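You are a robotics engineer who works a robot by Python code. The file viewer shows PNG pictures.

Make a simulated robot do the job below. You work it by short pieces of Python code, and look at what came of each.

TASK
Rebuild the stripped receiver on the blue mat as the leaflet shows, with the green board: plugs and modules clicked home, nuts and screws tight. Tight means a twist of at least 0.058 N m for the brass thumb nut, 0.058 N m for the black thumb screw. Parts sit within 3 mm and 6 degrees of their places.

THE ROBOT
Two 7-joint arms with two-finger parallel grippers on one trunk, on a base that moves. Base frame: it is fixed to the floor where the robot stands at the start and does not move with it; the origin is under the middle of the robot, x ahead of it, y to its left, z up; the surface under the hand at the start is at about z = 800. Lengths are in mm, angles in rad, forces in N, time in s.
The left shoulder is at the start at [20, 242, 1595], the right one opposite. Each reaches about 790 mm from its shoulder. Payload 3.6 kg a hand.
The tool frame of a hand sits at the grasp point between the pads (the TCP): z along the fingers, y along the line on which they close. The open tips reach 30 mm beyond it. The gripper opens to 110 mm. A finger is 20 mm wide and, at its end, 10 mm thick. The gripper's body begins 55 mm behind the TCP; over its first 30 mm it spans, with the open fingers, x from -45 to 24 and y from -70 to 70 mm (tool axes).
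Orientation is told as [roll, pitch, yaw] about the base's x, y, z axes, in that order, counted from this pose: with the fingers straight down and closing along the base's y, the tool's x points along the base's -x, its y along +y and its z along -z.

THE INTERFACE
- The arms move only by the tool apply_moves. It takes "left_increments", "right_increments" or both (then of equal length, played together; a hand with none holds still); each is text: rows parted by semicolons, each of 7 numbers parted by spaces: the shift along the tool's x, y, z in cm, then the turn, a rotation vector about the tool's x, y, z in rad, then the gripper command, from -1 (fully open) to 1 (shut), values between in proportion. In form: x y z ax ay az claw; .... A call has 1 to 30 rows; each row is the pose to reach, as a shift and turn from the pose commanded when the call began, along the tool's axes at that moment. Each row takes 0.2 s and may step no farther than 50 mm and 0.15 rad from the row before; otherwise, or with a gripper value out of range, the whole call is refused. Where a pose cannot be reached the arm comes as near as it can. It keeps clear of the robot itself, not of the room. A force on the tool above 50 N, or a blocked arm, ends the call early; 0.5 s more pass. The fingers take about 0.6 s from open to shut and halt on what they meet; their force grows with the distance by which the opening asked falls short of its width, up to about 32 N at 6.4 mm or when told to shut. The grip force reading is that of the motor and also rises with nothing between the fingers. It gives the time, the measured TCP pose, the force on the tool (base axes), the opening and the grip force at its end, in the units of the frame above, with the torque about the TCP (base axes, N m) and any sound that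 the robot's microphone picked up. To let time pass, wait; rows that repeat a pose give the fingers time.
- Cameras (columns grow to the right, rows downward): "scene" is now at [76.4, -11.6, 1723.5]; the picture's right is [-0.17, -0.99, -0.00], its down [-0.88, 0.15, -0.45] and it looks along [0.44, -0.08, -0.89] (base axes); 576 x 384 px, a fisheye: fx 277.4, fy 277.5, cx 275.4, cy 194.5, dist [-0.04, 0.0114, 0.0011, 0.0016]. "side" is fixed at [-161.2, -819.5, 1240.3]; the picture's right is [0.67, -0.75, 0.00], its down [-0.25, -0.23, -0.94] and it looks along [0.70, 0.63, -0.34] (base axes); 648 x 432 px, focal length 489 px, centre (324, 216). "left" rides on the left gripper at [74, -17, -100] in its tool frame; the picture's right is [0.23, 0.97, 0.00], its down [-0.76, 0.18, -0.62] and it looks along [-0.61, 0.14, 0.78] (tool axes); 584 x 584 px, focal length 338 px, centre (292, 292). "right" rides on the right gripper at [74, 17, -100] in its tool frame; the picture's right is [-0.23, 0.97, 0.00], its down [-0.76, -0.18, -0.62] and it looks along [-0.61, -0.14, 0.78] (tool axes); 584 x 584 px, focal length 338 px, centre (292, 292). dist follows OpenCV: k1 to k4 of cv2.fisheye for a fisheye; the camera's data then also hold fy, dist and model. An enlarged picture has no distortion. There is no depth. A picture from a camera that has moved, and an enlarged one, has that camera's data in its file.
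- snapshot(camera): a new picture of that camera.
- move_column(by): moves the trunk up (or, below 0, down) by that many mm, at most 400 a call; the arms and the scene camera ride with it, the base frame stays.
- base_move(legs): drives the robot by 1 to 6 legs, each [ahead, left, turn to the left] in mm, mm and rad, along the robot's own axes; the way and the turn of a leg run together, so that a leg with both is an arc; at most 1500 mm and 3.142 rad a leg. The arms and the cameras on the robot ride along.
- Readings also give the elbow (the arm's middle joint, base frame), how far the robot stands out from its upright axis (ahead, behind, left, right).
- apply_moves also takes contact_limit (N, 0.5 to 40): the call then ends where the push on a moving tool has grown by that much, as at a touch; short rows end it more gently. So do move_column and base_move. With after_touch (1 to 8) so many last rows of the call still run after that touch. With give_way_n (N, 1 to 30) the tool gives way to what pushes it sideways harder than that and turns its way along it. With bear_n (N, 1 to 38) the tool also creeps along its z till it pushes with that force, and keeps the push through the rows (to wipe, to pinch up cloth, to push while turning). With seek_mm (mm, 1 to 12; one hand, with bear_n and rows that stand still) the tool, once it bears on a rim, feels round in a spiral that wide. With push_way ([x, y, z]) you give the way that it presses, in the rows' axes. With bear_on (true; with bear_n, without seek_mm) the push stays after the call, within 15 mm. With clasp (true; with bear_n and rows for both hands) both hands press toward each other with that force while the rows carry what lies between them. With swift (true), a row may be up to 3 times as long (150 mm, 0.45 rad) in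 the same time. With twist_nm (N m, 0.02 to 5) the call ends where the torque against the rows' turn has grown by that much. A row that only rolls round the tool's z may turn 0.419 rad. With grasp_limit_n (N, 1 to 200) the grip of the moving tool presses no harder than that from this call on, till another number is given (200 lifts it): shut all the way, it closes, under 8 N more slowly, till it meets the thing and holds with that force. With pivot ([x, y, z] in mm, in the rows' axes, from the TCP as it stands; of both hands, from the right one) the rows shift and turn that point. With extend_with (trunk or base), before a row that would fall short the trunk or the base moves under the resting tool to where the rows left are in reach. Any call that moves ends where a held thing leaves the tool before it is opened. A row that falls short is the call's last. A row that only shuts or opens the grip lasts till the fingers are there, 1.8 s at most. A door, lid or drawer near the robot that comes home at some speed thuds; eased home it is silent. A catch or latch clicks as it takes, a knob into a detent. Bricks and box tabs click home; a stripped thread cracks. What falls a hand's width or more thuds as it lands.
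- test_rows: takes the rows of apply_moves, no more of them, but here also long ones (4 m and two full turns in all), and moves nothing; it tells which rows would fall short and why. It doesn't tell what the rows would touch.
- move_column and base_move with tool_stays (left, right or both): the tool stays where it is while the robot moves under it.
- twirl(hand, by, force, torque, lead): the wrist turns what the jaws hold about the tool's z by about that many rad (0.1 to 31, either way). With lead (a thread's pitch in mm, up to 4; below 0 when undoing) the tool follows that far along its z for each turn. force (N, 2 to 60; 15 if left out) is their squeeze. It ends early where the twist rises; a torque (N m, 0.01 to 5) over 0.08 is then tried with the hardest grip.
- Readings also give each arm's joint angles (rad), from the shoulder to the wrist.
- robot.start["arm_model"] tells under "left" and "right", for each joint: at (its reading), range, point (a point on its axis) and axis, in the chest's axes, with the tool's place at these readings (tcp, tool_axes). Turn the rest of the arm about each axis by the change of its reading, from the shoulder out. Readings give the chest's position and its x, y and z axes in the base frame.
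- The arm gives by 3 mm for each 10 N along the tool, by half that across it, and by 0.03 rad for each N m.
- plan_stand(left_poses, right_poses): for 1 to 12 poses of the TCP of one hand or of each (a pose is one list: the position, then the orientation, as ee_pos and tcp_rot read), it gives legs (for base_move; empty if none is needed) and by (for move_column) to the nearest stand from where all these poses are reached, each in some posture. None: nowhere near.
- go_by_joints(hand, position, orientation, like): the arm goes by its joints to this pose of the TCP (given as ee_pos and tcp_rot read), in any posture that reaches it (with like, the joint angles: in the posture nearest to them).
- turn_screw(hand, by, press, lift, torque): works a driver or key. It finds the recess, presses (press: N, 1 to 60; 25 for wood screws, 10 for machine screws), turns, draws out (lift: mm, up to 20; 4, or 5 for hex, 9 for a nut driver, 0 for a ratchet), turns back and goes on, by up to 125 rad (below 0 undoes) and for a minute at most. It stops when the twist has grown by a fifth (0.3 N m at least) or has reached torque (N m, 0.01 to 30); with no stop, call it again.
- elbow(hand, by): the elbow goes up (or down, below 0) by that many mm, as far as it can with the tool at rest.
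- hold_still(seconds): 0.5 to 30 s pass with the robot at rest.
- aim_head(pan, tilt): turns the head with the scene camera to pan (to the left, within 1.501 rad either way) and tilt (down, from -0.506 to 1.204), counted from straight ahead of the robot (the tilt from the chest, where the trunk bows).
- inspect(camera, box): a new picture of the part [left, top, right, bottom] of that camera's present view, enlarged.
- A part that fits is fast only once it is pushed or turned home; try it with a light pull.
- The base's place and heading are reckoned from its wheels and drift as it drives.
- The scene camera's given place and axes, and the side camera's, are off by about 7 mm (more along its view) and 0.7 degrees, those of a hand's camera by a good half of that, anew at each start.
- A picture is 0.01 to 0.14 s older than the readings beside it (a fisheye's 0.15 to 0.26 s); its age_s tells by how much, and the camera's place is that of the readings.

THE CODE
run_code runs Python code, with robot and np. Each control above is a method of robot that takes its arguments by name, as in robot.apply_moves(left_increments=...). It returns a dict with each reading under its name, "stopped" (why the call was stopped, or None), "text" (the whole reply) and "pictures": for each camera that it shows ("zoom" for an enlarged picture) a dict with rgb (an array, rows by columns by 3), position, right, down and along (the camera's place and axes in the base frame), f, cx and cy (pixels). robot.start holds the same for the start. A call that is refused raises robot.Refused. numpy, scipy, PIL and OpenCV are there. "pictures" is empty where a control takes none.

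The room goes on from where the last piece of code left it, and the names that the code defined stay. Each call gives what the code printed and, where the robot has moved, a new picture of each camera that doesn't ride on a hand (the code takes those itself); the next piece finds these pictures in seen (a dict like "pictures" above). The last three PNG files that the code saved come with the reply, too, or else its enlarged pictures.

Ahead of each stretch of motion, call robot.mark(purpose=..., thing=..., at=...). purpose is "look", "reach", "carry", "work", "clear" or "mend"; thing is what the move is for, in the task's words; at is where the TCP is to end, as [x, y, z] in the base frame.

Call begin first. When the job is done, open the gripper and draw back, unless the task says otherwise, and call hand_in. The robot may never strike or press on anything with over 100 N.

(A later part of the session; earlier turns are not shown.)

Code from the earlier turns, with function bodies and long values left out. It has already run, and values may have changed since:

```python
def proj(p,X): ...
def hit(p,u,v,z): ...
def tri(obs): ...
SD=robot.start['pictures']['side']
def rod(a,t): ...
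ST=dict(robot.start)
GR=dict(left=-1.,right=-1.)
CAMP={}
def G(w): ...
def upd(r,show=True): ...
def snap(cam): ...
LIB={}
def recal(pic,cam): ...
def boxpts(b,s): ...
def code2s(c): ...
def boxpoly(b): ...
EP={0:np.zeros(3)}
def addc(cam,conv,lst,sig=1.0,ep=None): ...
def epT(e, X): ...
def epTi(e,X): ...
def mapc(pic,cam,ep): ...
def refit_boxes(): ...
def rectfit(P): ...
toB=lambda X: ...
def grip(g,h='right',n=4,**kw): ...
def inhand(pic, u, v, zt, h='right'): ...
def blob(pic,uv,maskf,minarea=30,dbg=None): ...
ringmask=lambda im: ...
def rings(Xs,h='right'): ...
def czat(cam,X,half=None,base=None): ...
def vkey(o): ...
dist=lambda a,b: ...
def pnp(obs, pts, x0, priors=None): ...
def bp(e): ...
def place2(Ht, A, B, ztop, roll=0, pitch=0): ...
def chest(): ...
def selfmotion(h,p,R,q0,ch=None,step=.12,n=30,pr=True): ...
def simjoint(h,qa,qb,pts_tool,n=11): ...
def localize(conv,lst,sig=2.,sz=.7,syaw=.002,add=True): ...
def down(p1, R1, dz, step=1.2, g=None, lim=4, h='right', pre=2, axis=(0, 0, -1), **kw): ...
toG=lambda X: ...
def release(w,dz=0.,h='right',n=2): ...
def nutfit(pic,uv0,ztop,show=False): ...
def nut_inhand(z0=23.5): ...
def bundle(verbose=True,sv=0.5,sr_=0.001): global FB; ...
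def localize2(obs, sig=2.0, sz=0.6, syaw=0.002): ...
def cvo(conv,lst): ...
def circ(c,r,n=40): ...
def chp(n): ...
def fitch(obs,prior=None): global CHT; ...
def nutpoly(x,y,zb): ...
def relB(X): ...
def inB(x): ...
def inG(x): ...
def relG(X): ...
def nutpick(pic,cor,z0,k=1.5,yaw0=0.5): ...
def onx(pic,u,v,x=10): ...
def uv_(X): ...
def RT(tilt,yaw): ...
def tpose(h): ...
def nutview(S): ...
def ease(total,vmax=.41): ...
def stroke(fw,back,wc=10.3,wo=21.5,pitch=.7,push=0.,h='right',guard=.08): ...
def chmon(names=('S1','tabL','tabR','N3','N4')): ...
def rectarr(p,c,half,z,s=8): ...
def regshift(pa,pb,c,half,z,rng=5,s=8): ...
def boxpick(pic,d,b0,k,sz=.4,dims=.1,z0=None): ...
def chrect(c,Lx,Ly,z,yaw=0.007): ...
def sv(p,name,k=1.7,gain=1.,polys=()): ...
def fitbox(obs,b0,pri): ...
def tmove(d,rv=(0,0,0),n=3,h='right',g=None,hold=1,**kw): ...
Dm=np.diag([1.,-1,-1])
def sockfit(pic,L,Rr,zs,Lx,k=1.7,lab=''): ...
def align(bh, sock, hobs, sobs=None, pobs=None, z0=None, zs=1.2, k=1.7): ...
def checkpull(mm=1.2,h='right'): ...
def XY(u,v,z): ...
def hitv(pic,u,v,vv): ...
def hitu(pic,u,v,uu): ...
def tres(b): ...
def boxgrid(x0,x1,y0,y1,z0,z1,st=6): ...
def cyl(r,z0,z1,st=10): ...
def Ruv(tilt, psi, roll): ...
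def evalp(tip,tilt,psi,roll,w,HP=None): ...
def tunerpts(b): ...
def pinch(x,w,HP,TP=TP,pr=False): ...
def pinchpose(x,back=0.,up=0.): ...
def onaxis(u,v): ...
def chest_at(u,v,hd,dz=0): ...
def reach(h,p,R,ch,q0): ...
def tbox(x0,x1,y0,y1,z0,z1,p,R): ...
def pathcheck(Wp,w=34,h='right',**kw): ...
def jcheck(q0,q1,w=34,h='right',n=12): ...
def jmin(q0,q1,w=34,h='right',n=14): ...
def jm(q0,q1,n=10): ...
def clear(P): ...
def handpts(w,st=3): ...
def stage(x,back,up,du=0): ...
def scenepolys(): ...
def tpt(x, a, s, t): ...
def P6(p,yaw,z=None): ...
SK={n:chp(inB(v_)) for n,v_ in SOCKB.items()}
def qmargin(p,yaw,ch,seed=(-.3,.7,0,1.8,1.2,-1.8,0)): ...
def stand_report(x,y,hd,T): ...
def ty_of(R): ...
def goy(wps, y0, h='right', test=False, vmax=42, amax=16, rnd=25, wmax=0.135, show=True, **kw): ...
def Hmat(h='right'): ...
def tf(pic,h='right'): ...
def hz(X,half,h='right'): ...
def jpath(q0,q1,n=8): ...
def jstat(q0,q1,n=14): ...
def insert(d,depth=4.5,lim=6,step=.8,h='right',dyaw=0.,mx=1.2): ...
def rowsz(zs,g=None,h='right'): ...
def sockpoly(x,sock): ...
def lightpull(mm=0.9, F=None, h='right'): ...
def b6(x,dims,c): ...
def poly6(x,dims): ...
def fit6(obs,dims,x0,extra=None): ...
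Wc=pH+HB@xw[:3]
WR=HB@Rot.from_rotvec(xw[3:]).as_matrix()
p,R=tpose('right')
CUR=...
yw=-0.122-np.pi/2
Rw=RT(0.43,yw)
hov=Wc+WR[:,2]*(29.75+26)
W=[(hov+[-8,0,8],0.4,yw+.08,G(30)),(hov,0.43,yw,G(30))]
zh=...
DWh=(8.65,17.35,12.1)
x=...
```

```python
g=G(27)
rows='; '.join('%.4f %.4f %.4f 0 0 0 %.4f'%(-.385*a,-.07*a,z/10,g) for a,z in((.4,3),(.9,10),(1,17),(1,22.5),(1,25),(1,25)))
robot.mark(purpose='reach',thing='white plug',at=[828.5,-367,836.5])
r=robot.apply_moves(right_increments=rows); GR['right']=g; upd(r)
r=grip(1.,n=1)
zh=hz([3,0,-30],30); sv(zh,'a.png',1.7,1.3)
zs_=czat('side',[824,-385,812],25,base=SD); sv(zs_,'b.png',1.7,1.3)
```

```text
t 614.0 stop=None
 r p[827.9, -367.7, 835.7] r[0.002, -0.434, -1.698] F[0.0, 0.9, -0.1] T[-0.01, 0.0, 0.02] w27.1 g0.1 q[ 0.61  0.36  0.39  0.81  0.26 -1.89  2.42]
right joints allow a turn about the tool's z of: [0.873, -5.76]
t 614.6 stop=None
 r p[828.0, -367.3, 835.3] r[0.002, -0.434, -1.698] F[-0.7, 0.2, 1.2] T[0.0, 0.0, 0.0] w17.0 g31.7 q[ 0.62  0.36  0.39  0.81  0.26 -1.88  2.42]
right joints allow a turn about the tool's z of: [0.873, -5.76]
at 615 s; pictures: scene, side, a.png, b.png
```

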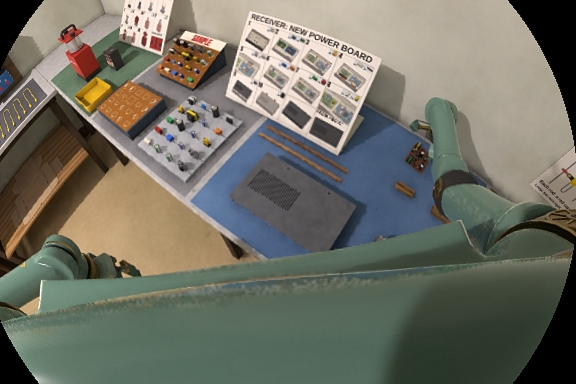

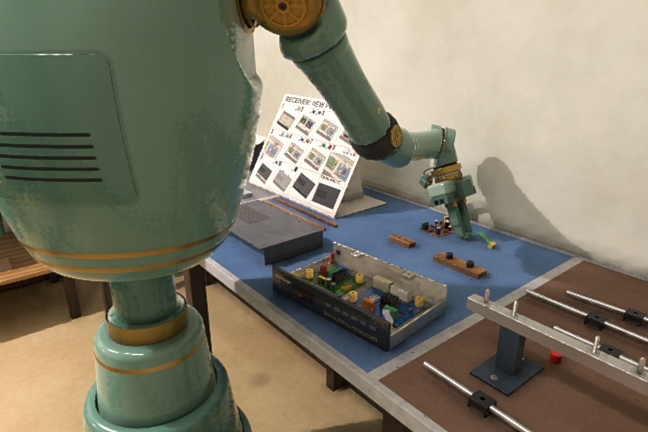

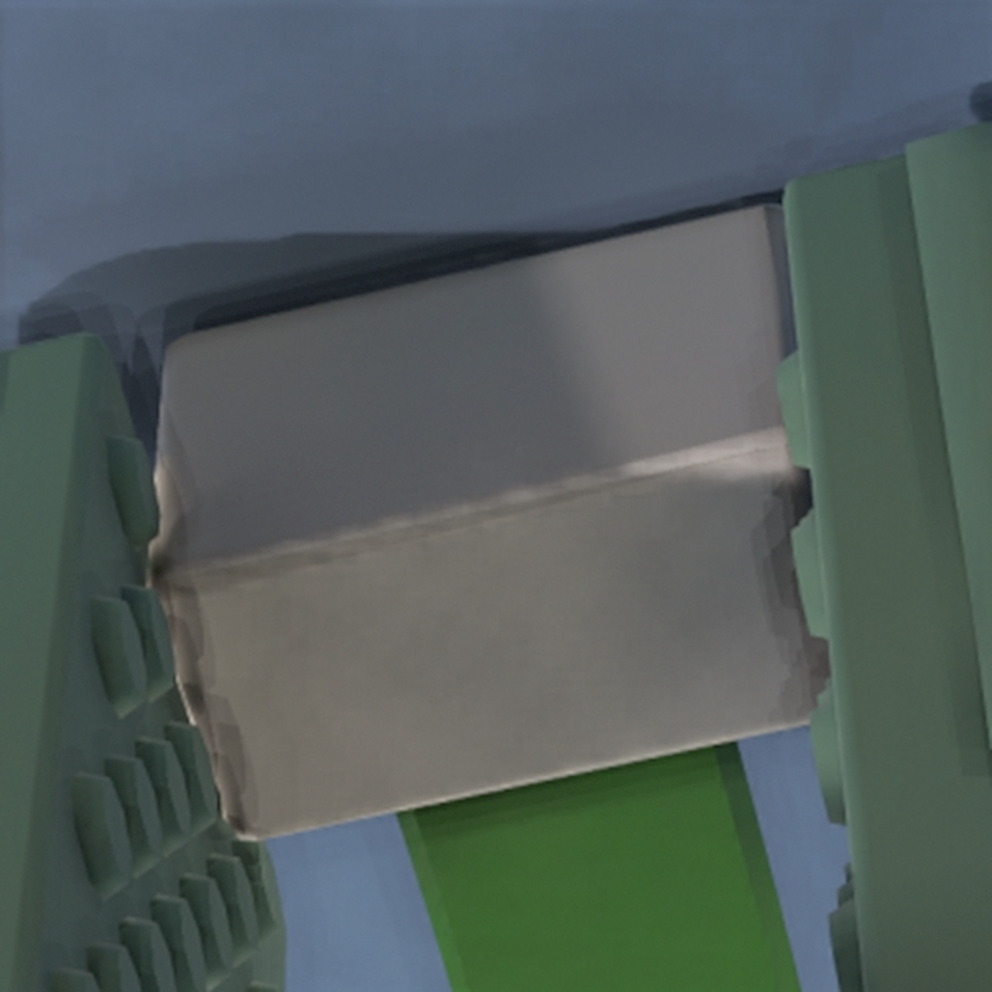

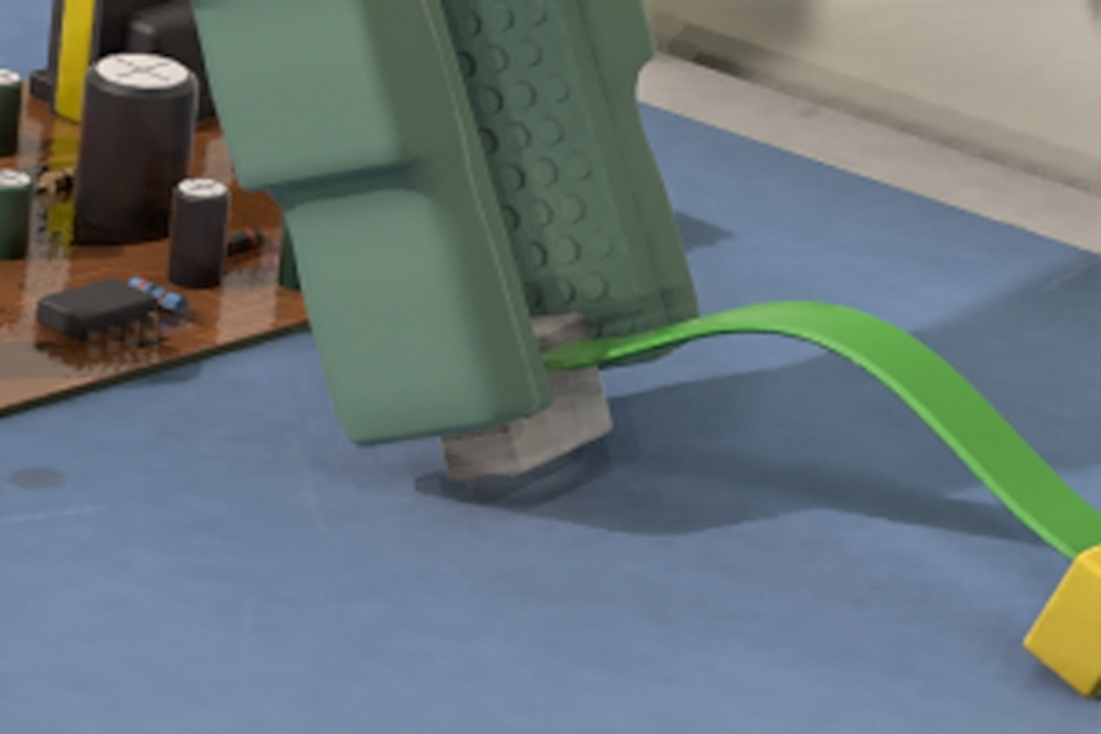

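```python
xin=fit6([(zh,1.7,{'BLB':(166,343),'BRB':(781,199),'BLT':(146,579),'FLT':(236,845)})],DWh,[3,0,-30,0,0,0],lambda x:[(x[2]+29.8)/.7,x[1]/.3,x[3]/.005,x[4]/.02,x[5]/.005])
sv(zh,'c.png',1.7,1.3,poly6(xin,DWh))
p,R=tpose('right')
W=[(p+[-3,0,45],0.3,yw,None),([770,-378,925],0.0,yw+.25,None)]
if goy(W,yw,test=True,rnd=25,vmax=25,amax=8):
    robot.mark(purpose='carry',thing='white plug',at=[770,-378,925])
    r=goy(W,yw,rnd=25,vmax=25,amax=8)
    zs_=czat('side',[780,-415,880],60,base=SD); sv(zs_,'b.png',1.7,1.3)
    CAMP.pop('right',None); sv(snap('right'),'a.png',1.7,1.3)
```

```text
pose [  2.404  -0.195 -29.146  -0.003  -0.043   0.009] res [-1.4 -0.8 -0.2  1.7  0.8 -1.1  0.6  0.2  0.9 -0.6 -0.6 -2.1  1.7]
8 rows: every row is in reach
t 616.7 stop=None
 r p[769.8, -377.9, 927.3] r[-0.001, 0.001, -1.437] F[0.1, 0.3, 0.1] T[0.03, 0.02, 0.02] w16.9 g31.9 q[ 0.51  0.16  0.88  1.55  0.77 -2.55  2.12]
right joints allow a turn about the tool's z of: [2.269, -5.585]
  cam-pose [ 769.83 -378.7   928.52] [-0.002 -1.438] err [-0.17 -0.7   3.52]
at 617 s; pictures: scene, side, c.png, b.png, a.png
```

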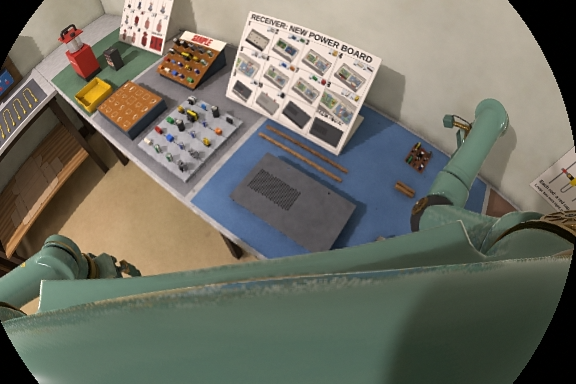

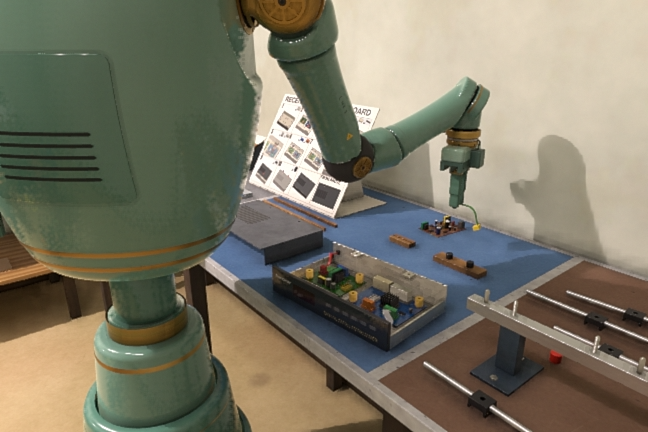

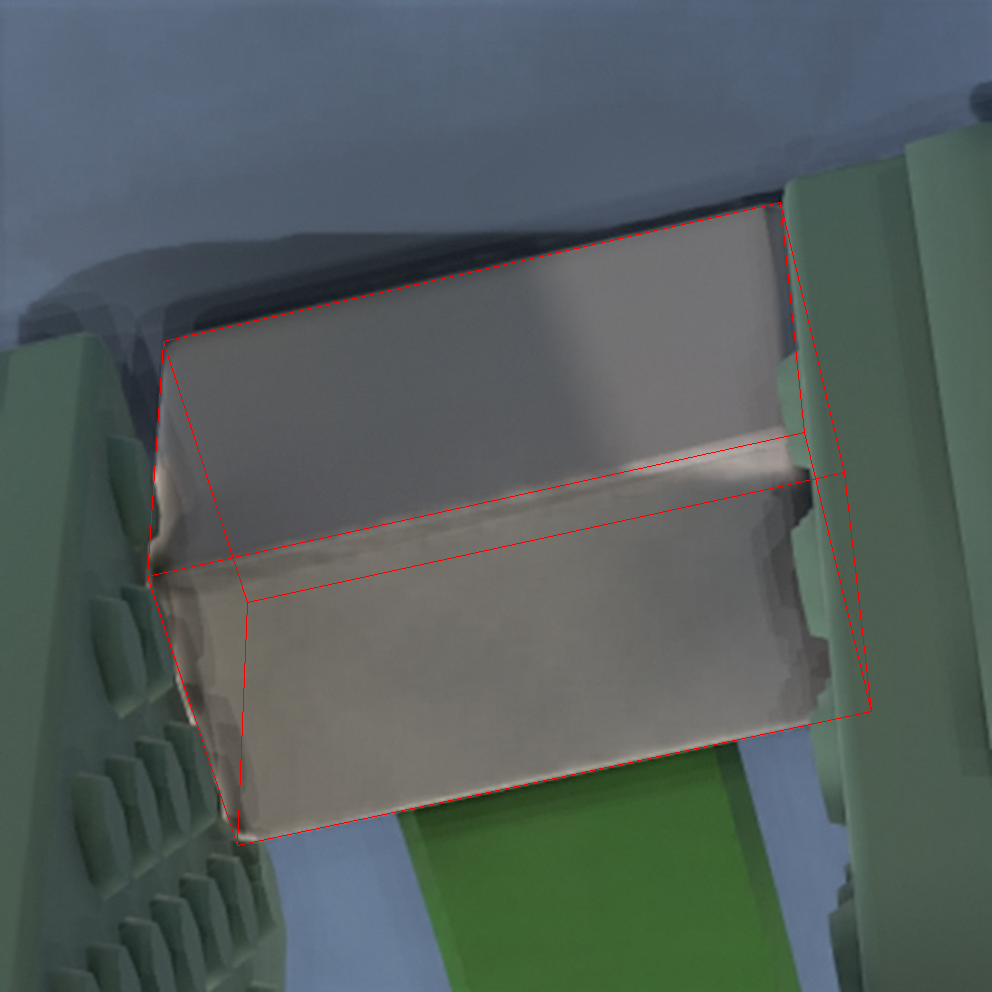

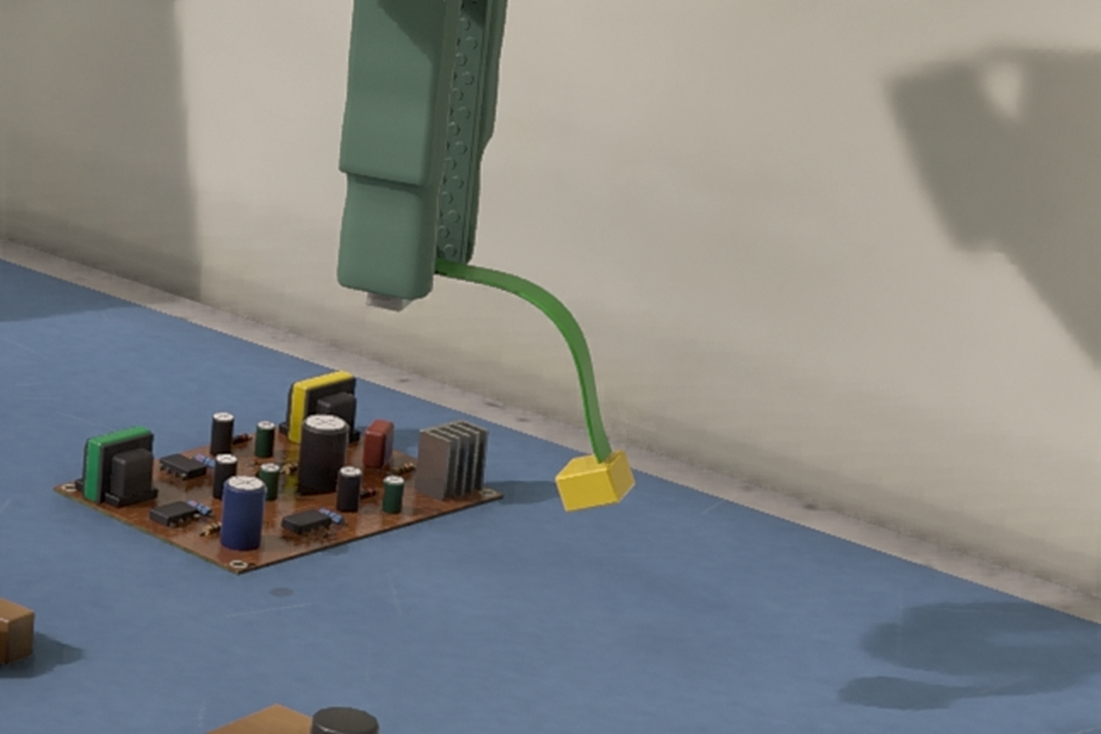

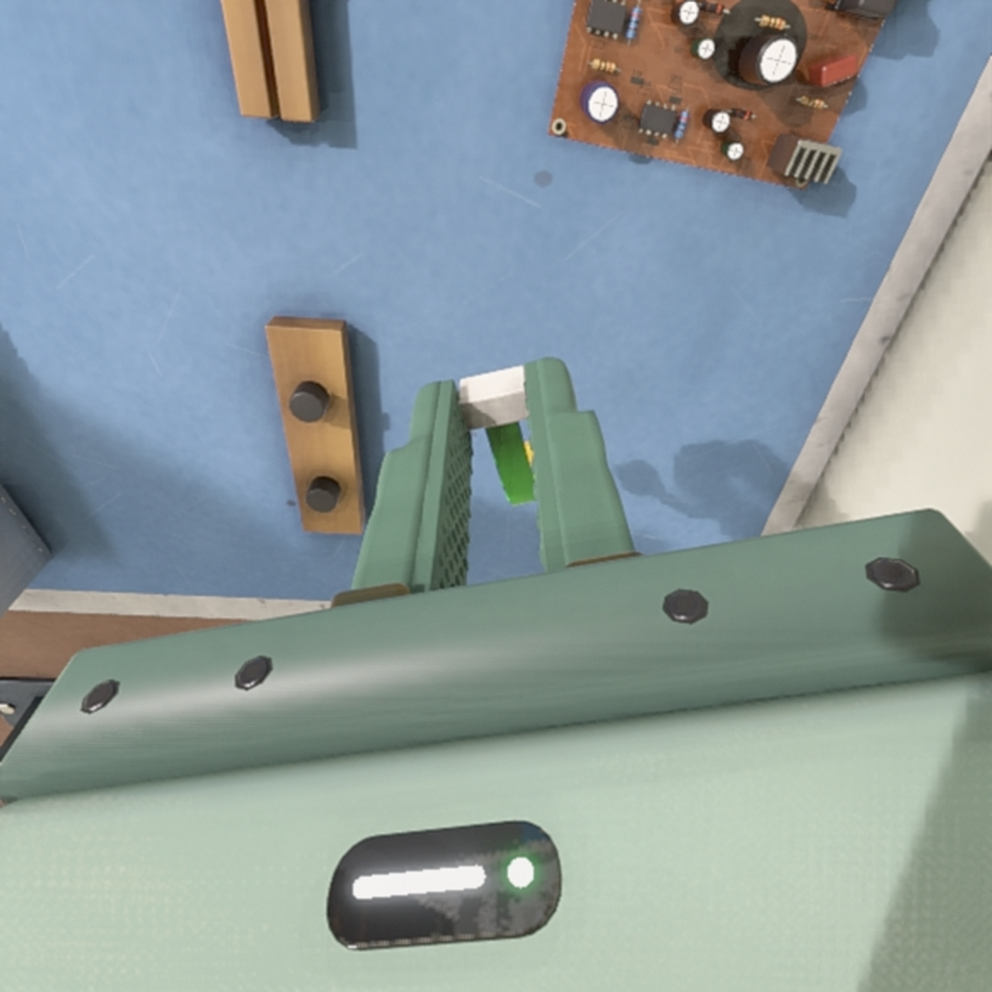

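```python
P=LIB['r15_green']; k=1.7
yc=[hit(P,u/k,v/k,820.9) for u,v in((557,92),(707,196),(773,62))]; rc=[hit(P,u/k,v/k,820.9) for u,v in((233,706),(325,746),(370,637),(275,595))]
y0=(yc[0]+yc[2])/2; r0=np.mean(rc,0); print(y0,r0,np.linalg.norm(y0-r0),np.linalg.norm(SK['yellow']-SK['red']))
a0=np.arctan2(*(r0-y0)[[1,0]]); a1=np.arctan2(*(SK['red']-SK['yellow'])[[1,0]]); Rr=rod([0,0,1],a1-a0); print(a1-a0)
Pm=dict(P); Pm['position']=Rr@(np.asarray(P['position'])-y0)+SK['yellow']
for k_ in('right','down','along'): Pm[k_]=Rr@np.asarray(P[k_])
LIB['green_now']=Pm
zs_=czat('side',[450,-330,824],24,base=SD); sv(zs_,'b.png',1.7,1.3,[[SK['yellow']]])
```

```text
[ 446.106 -337.202  820.9  ] [ 461.184 -267.5    820.9  ] 71.31389221914307 71.11131148063943
-0.010289059796202427
at 617 s; pictures: b.png
```

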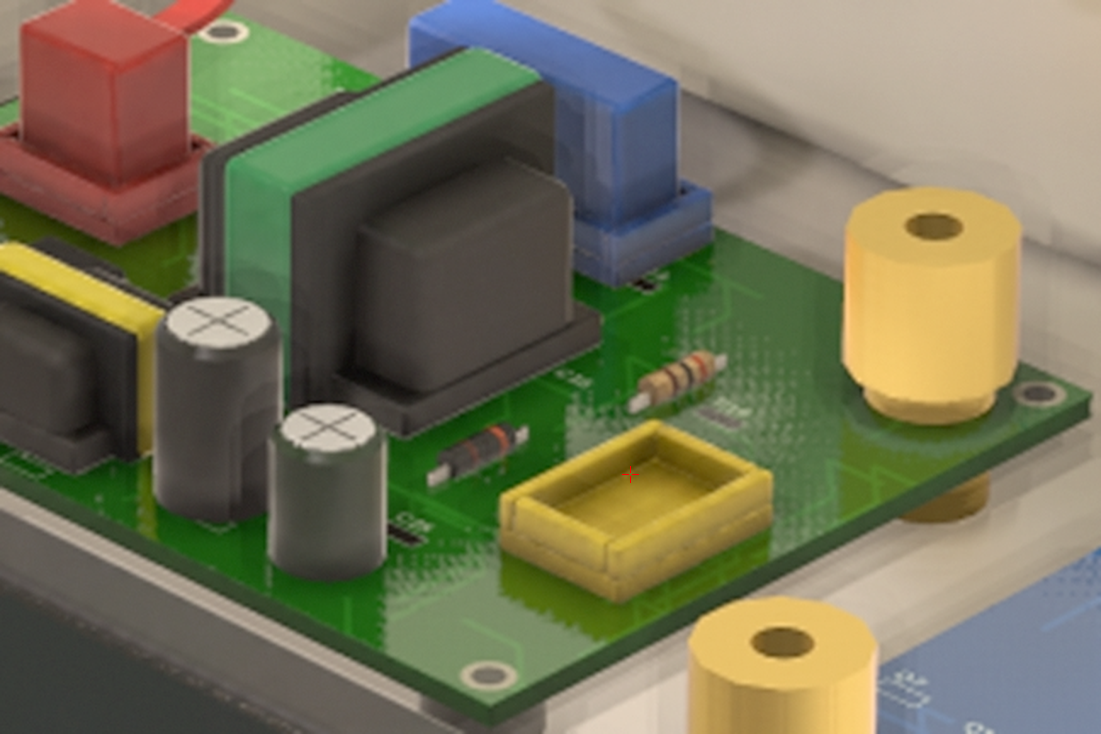

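```python
F={'flangeF':((566,331),(403,410)),'flangeB':((373,224),(601,318)),'coilF':((543,350),(417,255)),'coilB':((398,262),(570,186)),'cap1':((755,345),(329,427)),'cap2':((690,470),(219,321)),'coreF':((558,468),(293,193)),'diode':((580,260),(478,454))}
for n,(a,b_) in F.items():
    X,e=tri([(Pm,a[0]/k,a[1]/k),(zs_,(b_[0]-7)/k,(b_[1]-11)/k)]); print(n,X.round(1),np.round(e,2),'rel',(rod([0,0,1],0.052)@(X-SK['yellow'])).round(1))
print('white socket rel',(rod([0,0,1],0.052)@(SK['white']-SK['yellow'])).round(1))
zs2=czat('side',[785,-410,875],40,base=SD); sv(zs2,'b.png',1.7,1.3)
```

```text
flangeF [ 445.9 -318.8  819.2] [0.18 0.18] rel [-1.4 23.4 -1.7]
flangeB [ 468.6 -320.1  818.8] [0.09 0.09] rel [21.4 23.3 -2.1]
coilF [ 448.7 -317.7  831.5] [0.08 0.08] rel [ 1.3 24.7 10.6]
coilB [ 465.  -319.5  831.9] [0.26 0.26] rel [17.7 23.7 11. ]
cap1 [ 428.1 -326.1  827.5] [0.03 0.03] rel [-18.8  15.2   6.6]
cap2 [ 429.7 -313.5  831.7] [0.07 0.07] rel [-17.8  27.9  10.8]
coreF [ 443.5 -309.1  836.1] [0.01 0.01] rel [-4.3 32.9 15.2]
diode [ 447.1 -325.3  817.1] [0. 0.] rel [ 0.2 17.  -3.8]
white socket rel [  2.1 -59.1   0. ]
at 617 s; pictures: b.png
```

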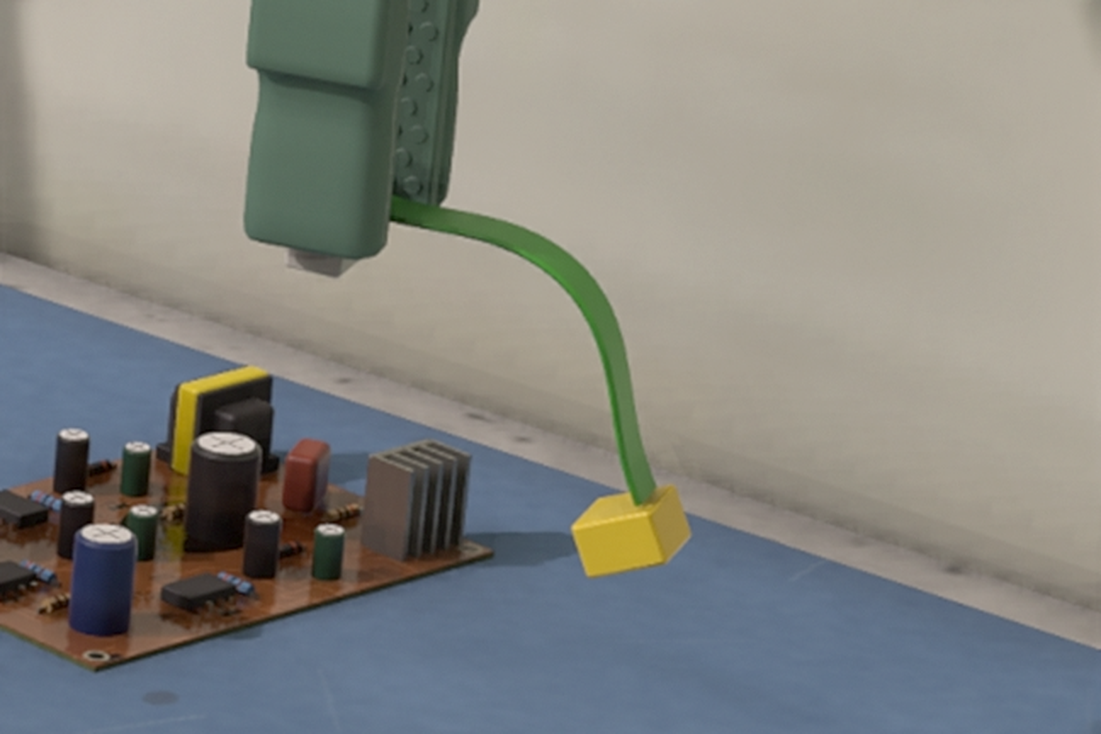

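```python
DYh=(8.25,14.1,12.1); sdH=tf(zs2)
# the side picture's offset from the white plug's own corners
off=np.array([289,263])/1.7-proj(sdH,b6(xin,DWh,'BLB')); off2=np.array([341,277])/1.7-proj(sdH,b6(xin,DWh,'FLB')); print(off*1.7,off2*1.7); o=(off+off2)/2*1.7
dd={'BLB':(571,532),'FLB':(586,577),'FLT':(668,562),'BLT':(653,513),'BRB':(601,493),'BRT':(677,486),'FRT':(691,533)}
xh=fit6([(sdH,1.7,{c:np.array(v)-o for c,v in dd.items()})],DYh,[-45,0,-75,0,-1.2,0],lambda x:[x[1]/.5])
print({c:b6(xh,DYh,c).round(1) for c in('FLB','FRB','FLT','BLB')})
robot.mark(purpose='carry',thing='white plug',at=[770,-378,927])
r=robot.base_move(legs=[[0,0,-0.38]],tool_stays='right'); CUR+=1; EP[CUR]=np.zeros(3); upd(r)
print(ST['robot x, y, heading'],ST['chest position'],ST['right_elbow'])
```

```text
[20.35  15.109] [18.573 16.695]
  pose [-48.265   0.023 -70.195  -0.006  -1.197   0.058] res [ 1.6 -2.3  1.6 -0.  -1.1  1.4 -1.1  0.9 -0.4  1.4 -0.5 -1.3 -0.1 -0.1  0. ]
{'FLB': array([-44.4,   7. , -76.5]), 'FRB': array([-43.8,  -7.1, -76. ]), 'FLT': array([-55.7,   6.7, -72.1]), 'BLB': array([-41.4,   7.4, -68.8])}
t 620.6 stop=None
 r p[770.9, -378.3, 927.9] r[-0.001, 0.008, -1.447] F[0.1, 0.3, 0.0] T[0.02, 0.01, 0.0] w16.9 g32.3 q[ 0.75  0.05  0.38  1.15  0.63 -2.27  2.13]
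[168.9, -142.3, 0.236] [191.1, -138.8, 1304.1] [487.9, -343.7, 1081.3]
at 621 s; pictures: scene, side
```

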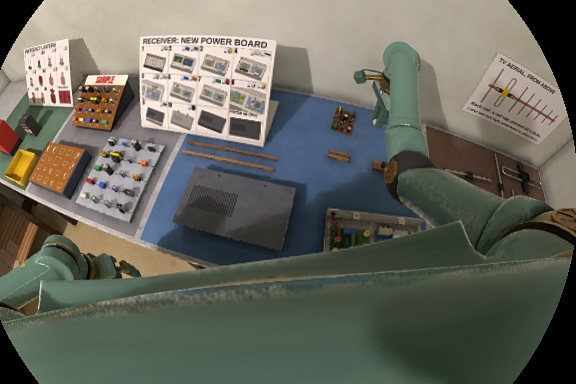

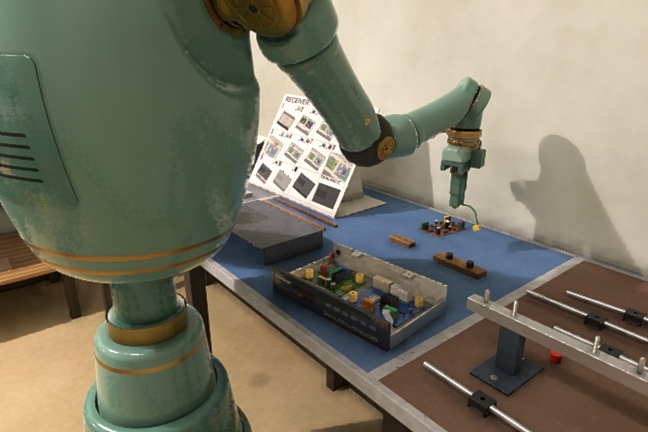

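```python
CY=-0.052
def AB(a,b_,z): return SK['yellow']*[1,1,0]+rod([0,0,1],CY)@[a,b_,0]+[0,0,z]
yi=CY+np.pi/2
W=[([620,-382,944],0,0.5,None),(AB(45,-37,942),0,yi,None),(AB(14,-36,936),0,yi,None),(AB(9,-36,916),0,yi,None)]
if goy(W,-1.44,test=True,rnd=20,vmax=30,amax=7,wmax=.145):
    robot.mark(purpose='carry',thing='white plug',at=list(AB(9,-36,916)))
    r=goy(W,-1.44,rnd=20,vmax=30,amax=7,wmax=.145)
    zs_=czat('side',[450,-360,845],45,base=SD); sv(zs_,'b.png',1.7,1.3)
    zh=hz([-10,0,-80],110); sv(zh,'a.png',1.7,1.3)
```

```text
27 rows: every row is in reach
t 627.6 stop=None
 r p[452.8, -376.2, 915.5] r[-0.002, -0.004, 1.517] F[0.1, 0.5, 0.6] T[-0.02, 0.0, 0.02] w16.9 g32.0 q[-0.15  1.09 -0.48  2.41  1.3  -1.82  0.22]
right joints allow a turn about the tool's z of: [2.967, -3.316]
  cam-pose [ 453.54 -377.63  915.31] [0.003 1.518] err [ 0.35  1.05 -0.69]
at 628 s; pictures: scene, side, b.png, a.png
```

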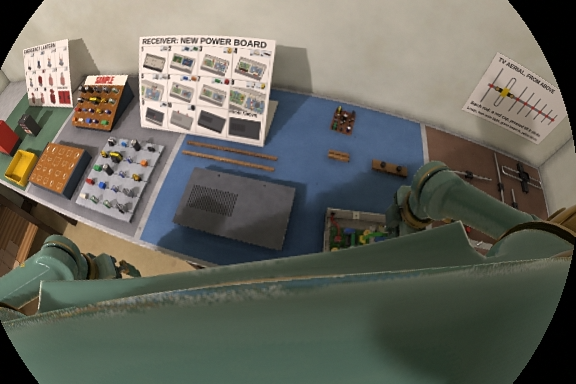

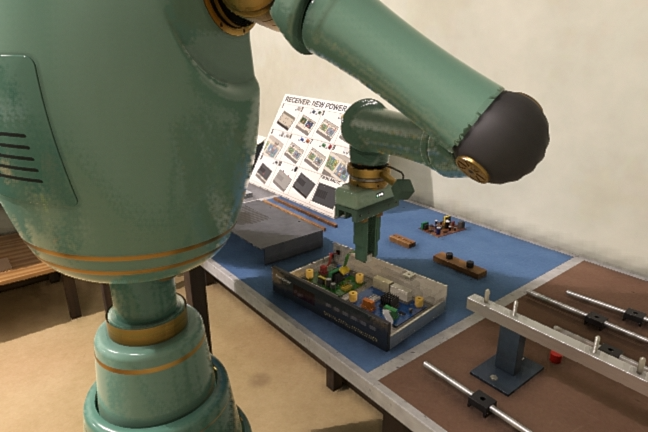

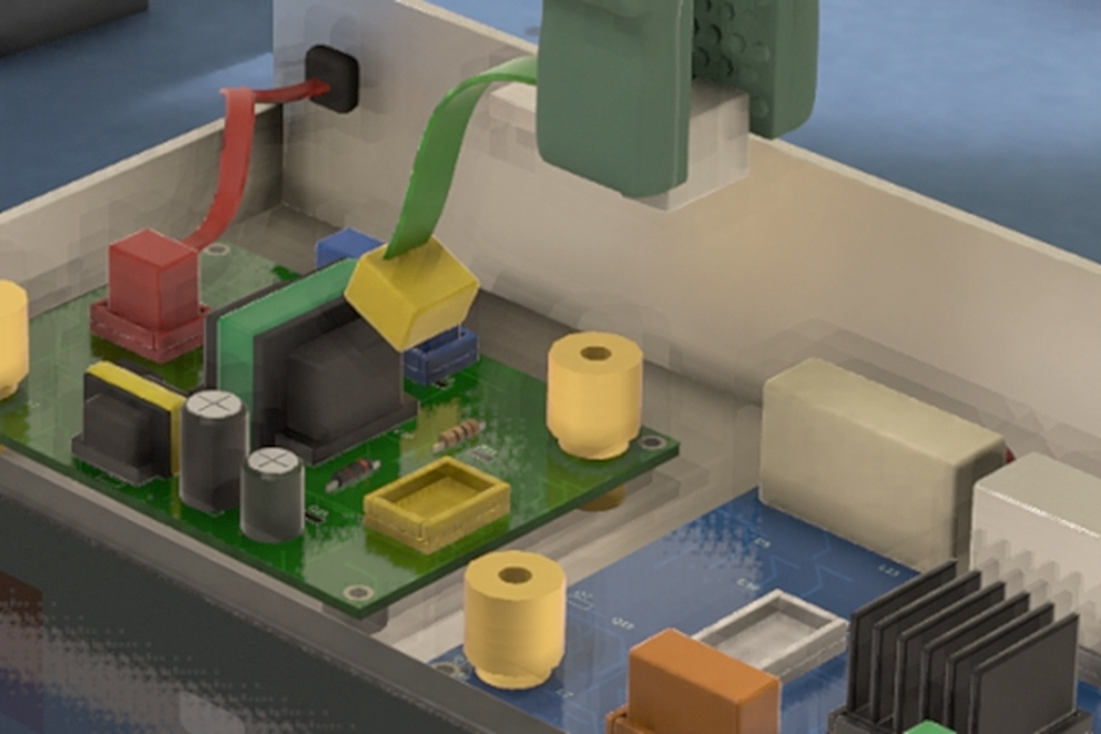

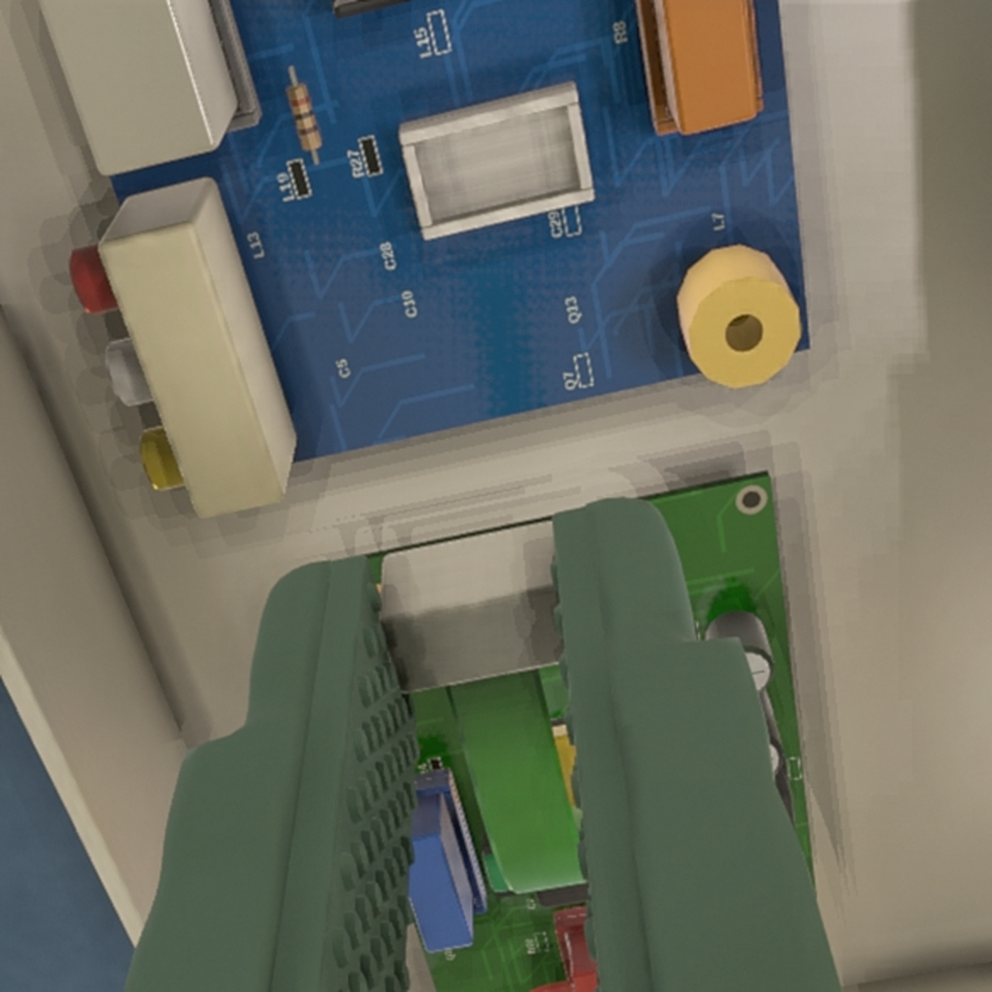

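```python
zr=820.9-915.4
Q=[hit(zh,u/1.7,v/1.7,zr) for u,v in((399,137),(577,95),(594,200),(425,240))]
cW=np.mean(Q,0); print('white socket in H',cW.round(2),np.linalg.norm(Q[0]-Q[1]).round(2),np.linalg.norm(Q[3]-Q[2]).round(2),np.linalg.norm(Q[0]-Q[3]).round(2), 'yaw',np.arctan2(*((Q[0]-Q[1]+Q[3]-Q[2])[:2]*[-1,1])))
pH,RH=Hmat('right'); HB=RH@Dm; print('base',(pH+HB@cW).round(2),SK['white'])
sdH=tf(zs_)
o=np.array([667,210])-1.7*proj(sdH,b6(xin,DWh,'BRB')); o2=np.array([748,173])-1.7*proj(sdH,b6(xin,DWh,'BLB')); o3=np.array([748,97])-1.7*proj(sdH,b6(xin,DWh,'BLT')); print(o,o2,o3); o=(o+o2+o3)/3
dd={'FRT':(344,295),'BRT':(362,258),'BRB':(420,317),'FRB':(402,352),'BLT':(438,238),'BLB':(480,287),'FLB':(463,321)}
xh=fit6([(sdH,1.7,{c:np.array(v)-o for c,v in dd.items()})],DYh,[-45,0,-75,0,-1.2,0],lambda x:[x[1]/.5])
print({c:b6(xh,DYh,c).round(1) for c in('FLB','FRB','FLT','BLB')})
print('white socket in side',1.7*proj(sdH,cW)+o)
```

```text
white socket in H [ 25.39  -8.62 -94.5 ] 21.83 21.58 12.34 yaw -0.01388454666466979
base [ 443.98 -402.23  820.7 ] [ 445.144 -401.337  820.9  ]
[-1.793  6.202] [-0.13   8.776] [-0.101 12.6  ]
  pose [-47.494   0.066 -69.71   -0.046  -1.117  -0.003] res [ 1.   0.6  1.7  0.1 -0.9 -0.7 -1.8  0.8 -3.  -3.4  2.2  0.4  0.8  2.2  0.1]
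{'FLB': array([-43.7,   6.8, -76.3]), 'FRB': array([-44. ,  -7.3, -75.8]), 'FLT': array([-54.6,   7.3, -71. ]), 'BLB': array([-40.1,   7. , -68.9])}
white socket in side [758.98  638.555]
at 628 s; pictures: none, as the robot has not moved
```

```python
pts=[(0,0,5),(0,0,12),(0,0,19),(0,0,25),(1,0,31),(3,0,37),(6,0,43),(10,1,48),(15,3.5,52),(20,6.5,54),(23,8.4,55),(23,8.4,55)]
rows='; '.join('%.4f %.4f %.4f 0 0 %.4f 1'%(x/10,y/10,z/10,.012*y/8.4) for x,y,z in pts)
robot.mark(purpose='carry',thing='white plug',at=[444.2,-400,860.5])
r=robot.apply_moves(right_increments=rows); upd(r)
zs_=czat('side',[448,-360,828],38,base=SD); sv(zs_,'b.png',1.7,1.3)
zh=hz([2,0,-38],36); sv(zh,'a.png',1.7,1.3)
```

```text
t 630.5 stop=None
 r p[443.3, -400.9, 858.7] r[-0.004, -0.003, 1.51] F[0.2, 0.2, 0.4] T[0.01, 0.01, 0.01] w16.9 g31.7 q[-0.27  1.07 -0.49  2.26  1.09 -1.58  0.05]
right joints allow a turn about the tool's z of: [3.665, -3.142]
at 631 s; pictures: scene, side, b.png, a.png
```

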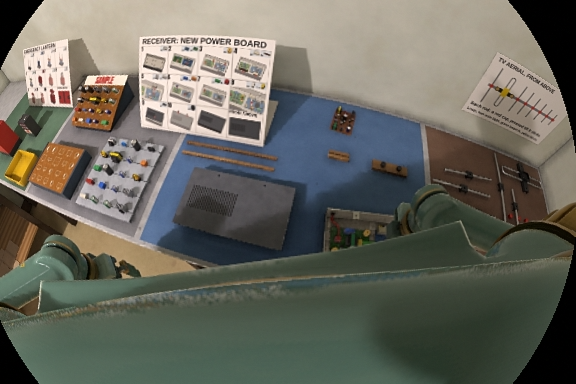

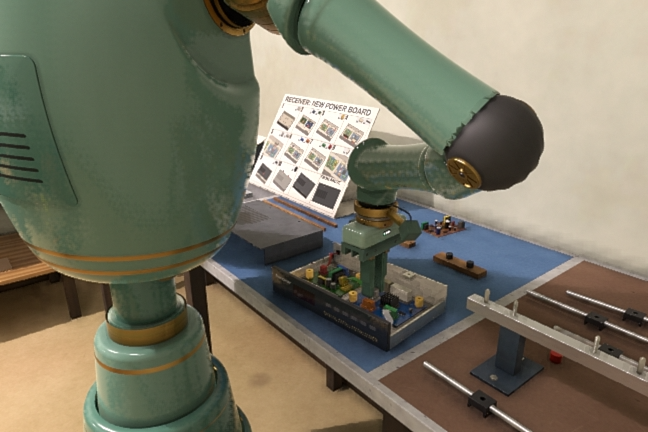

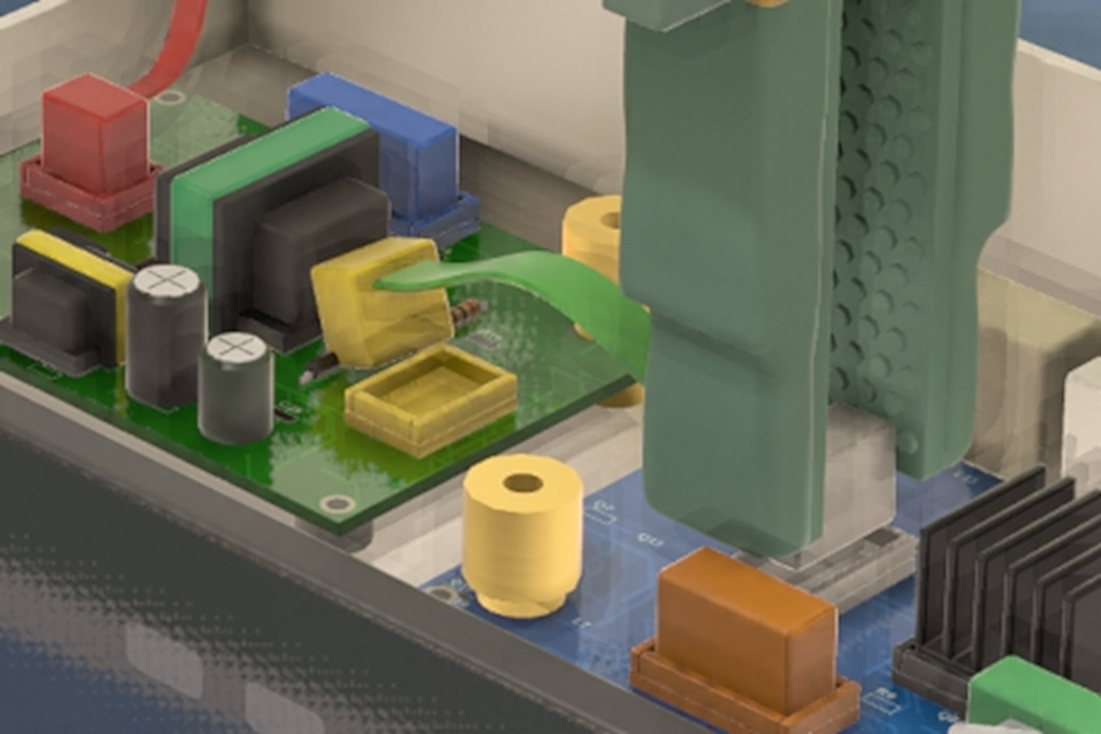

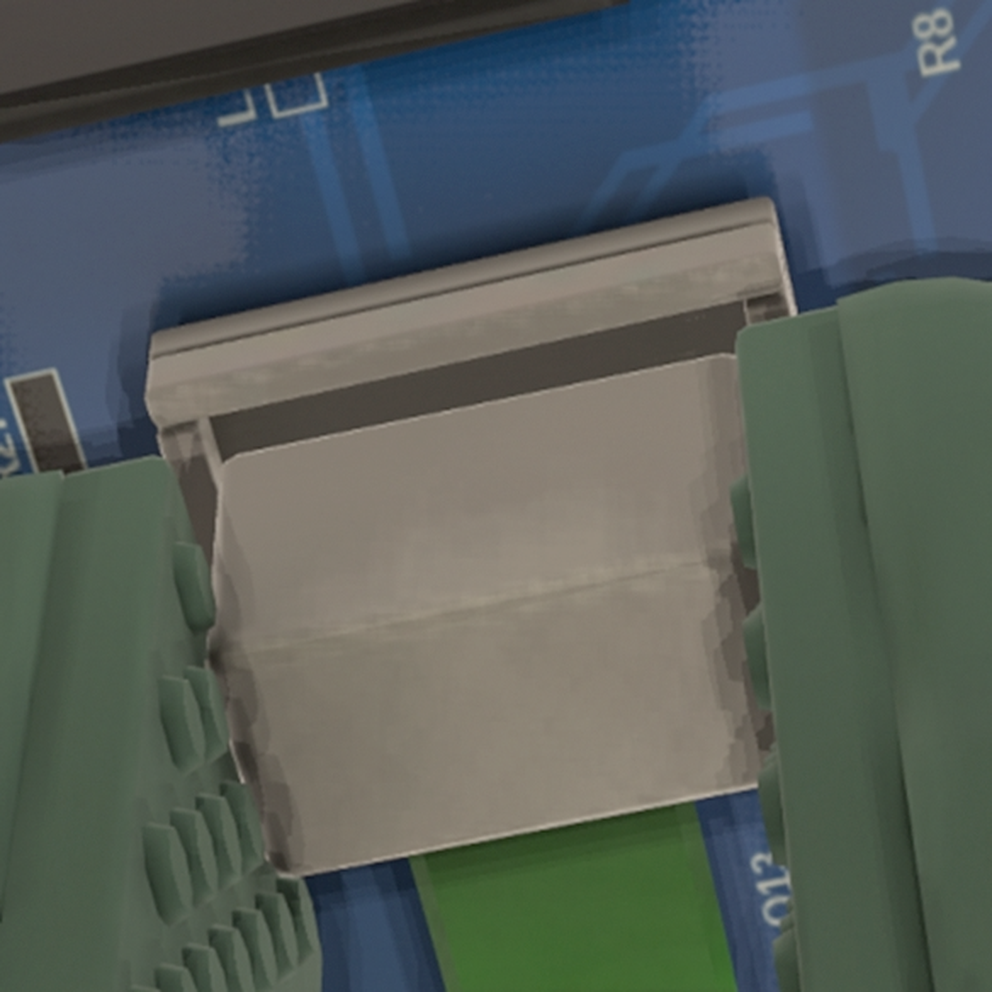

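```python
xin=fit6([(zh,1.7,{'BLB':(221,460),'BRB':(735,350),'BLT':(207,655),'FLT':(282,880)})],DWh,xin,lambda x:[(x[2]+29.4)/.4,x[1]/.3,x[3]/.005,x[4]/.02,x[5]/.005])
zs_=czat('side',[445,-401,826],15,base=SD); sv(zs_,'b.png',1.7,1.3)
```

```text
pose [  2.29   -0.208 -29.433  -0.001  -0.034   0.001] res [-0.   0.9  0.2 -0.3  0.5 -0.4 -0.8 -0.1 -0.1 -0.7 -0.1 -1.7  0.1]
at 631 s; pictures: b.png
```

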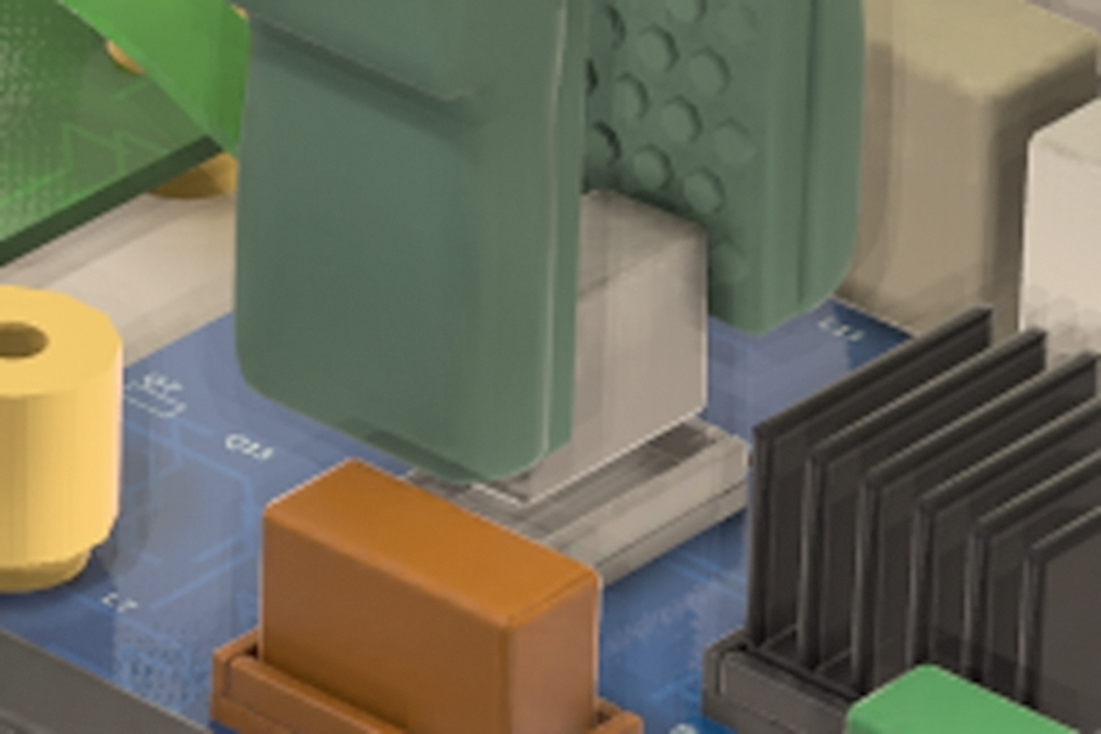

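```python
bh=np.array([2.45,-0.2,0,8.65,17.35,-35.45,-23.4]); SW=(12.7,21.7,1.8)
d,dy=align(bh,SW,(zh,{'BLi':(209,418),'BRi':(745,300),'BLo':(146,397),'BRo':(781,254)}),(zs_,{'BLo':(749,448)}),{'BLB':(706,411),'BRB':(527,503)},z0=-38.2)
xs=np.r_[bh[0]+d[0],bh[1]+d[1],bh[5]+d[2],bh[2]+dy]
sv(zh,'a.png',1.7,1.3,boxpoly(bh)+sockpoly(xs,SW))
sdH=tf(zs_); o=np.array([706,411])/1.7-proj(sdH,boxpts(bh,code2s('BLB'))); sdH['cx']+=o[0]; sdH['cy']+=o[1]
sv(sdH,'b.png',1.7,1.3,boxpoly(bh)+sockpoly(xs,SW))
```

```text
socket [  2.119  -0.118 -38.534   0.003] offset H [-0.33  0.08 -3.08] dyaw 0.003 res [ 1.3  2.8 -2.   3.1  0.  -3.2  0.6 -3.  -0.4 -0.6 -0.  -1.5  0.4  2.1 -0.3]
at 631 s; pictures: a.png, b.png
```

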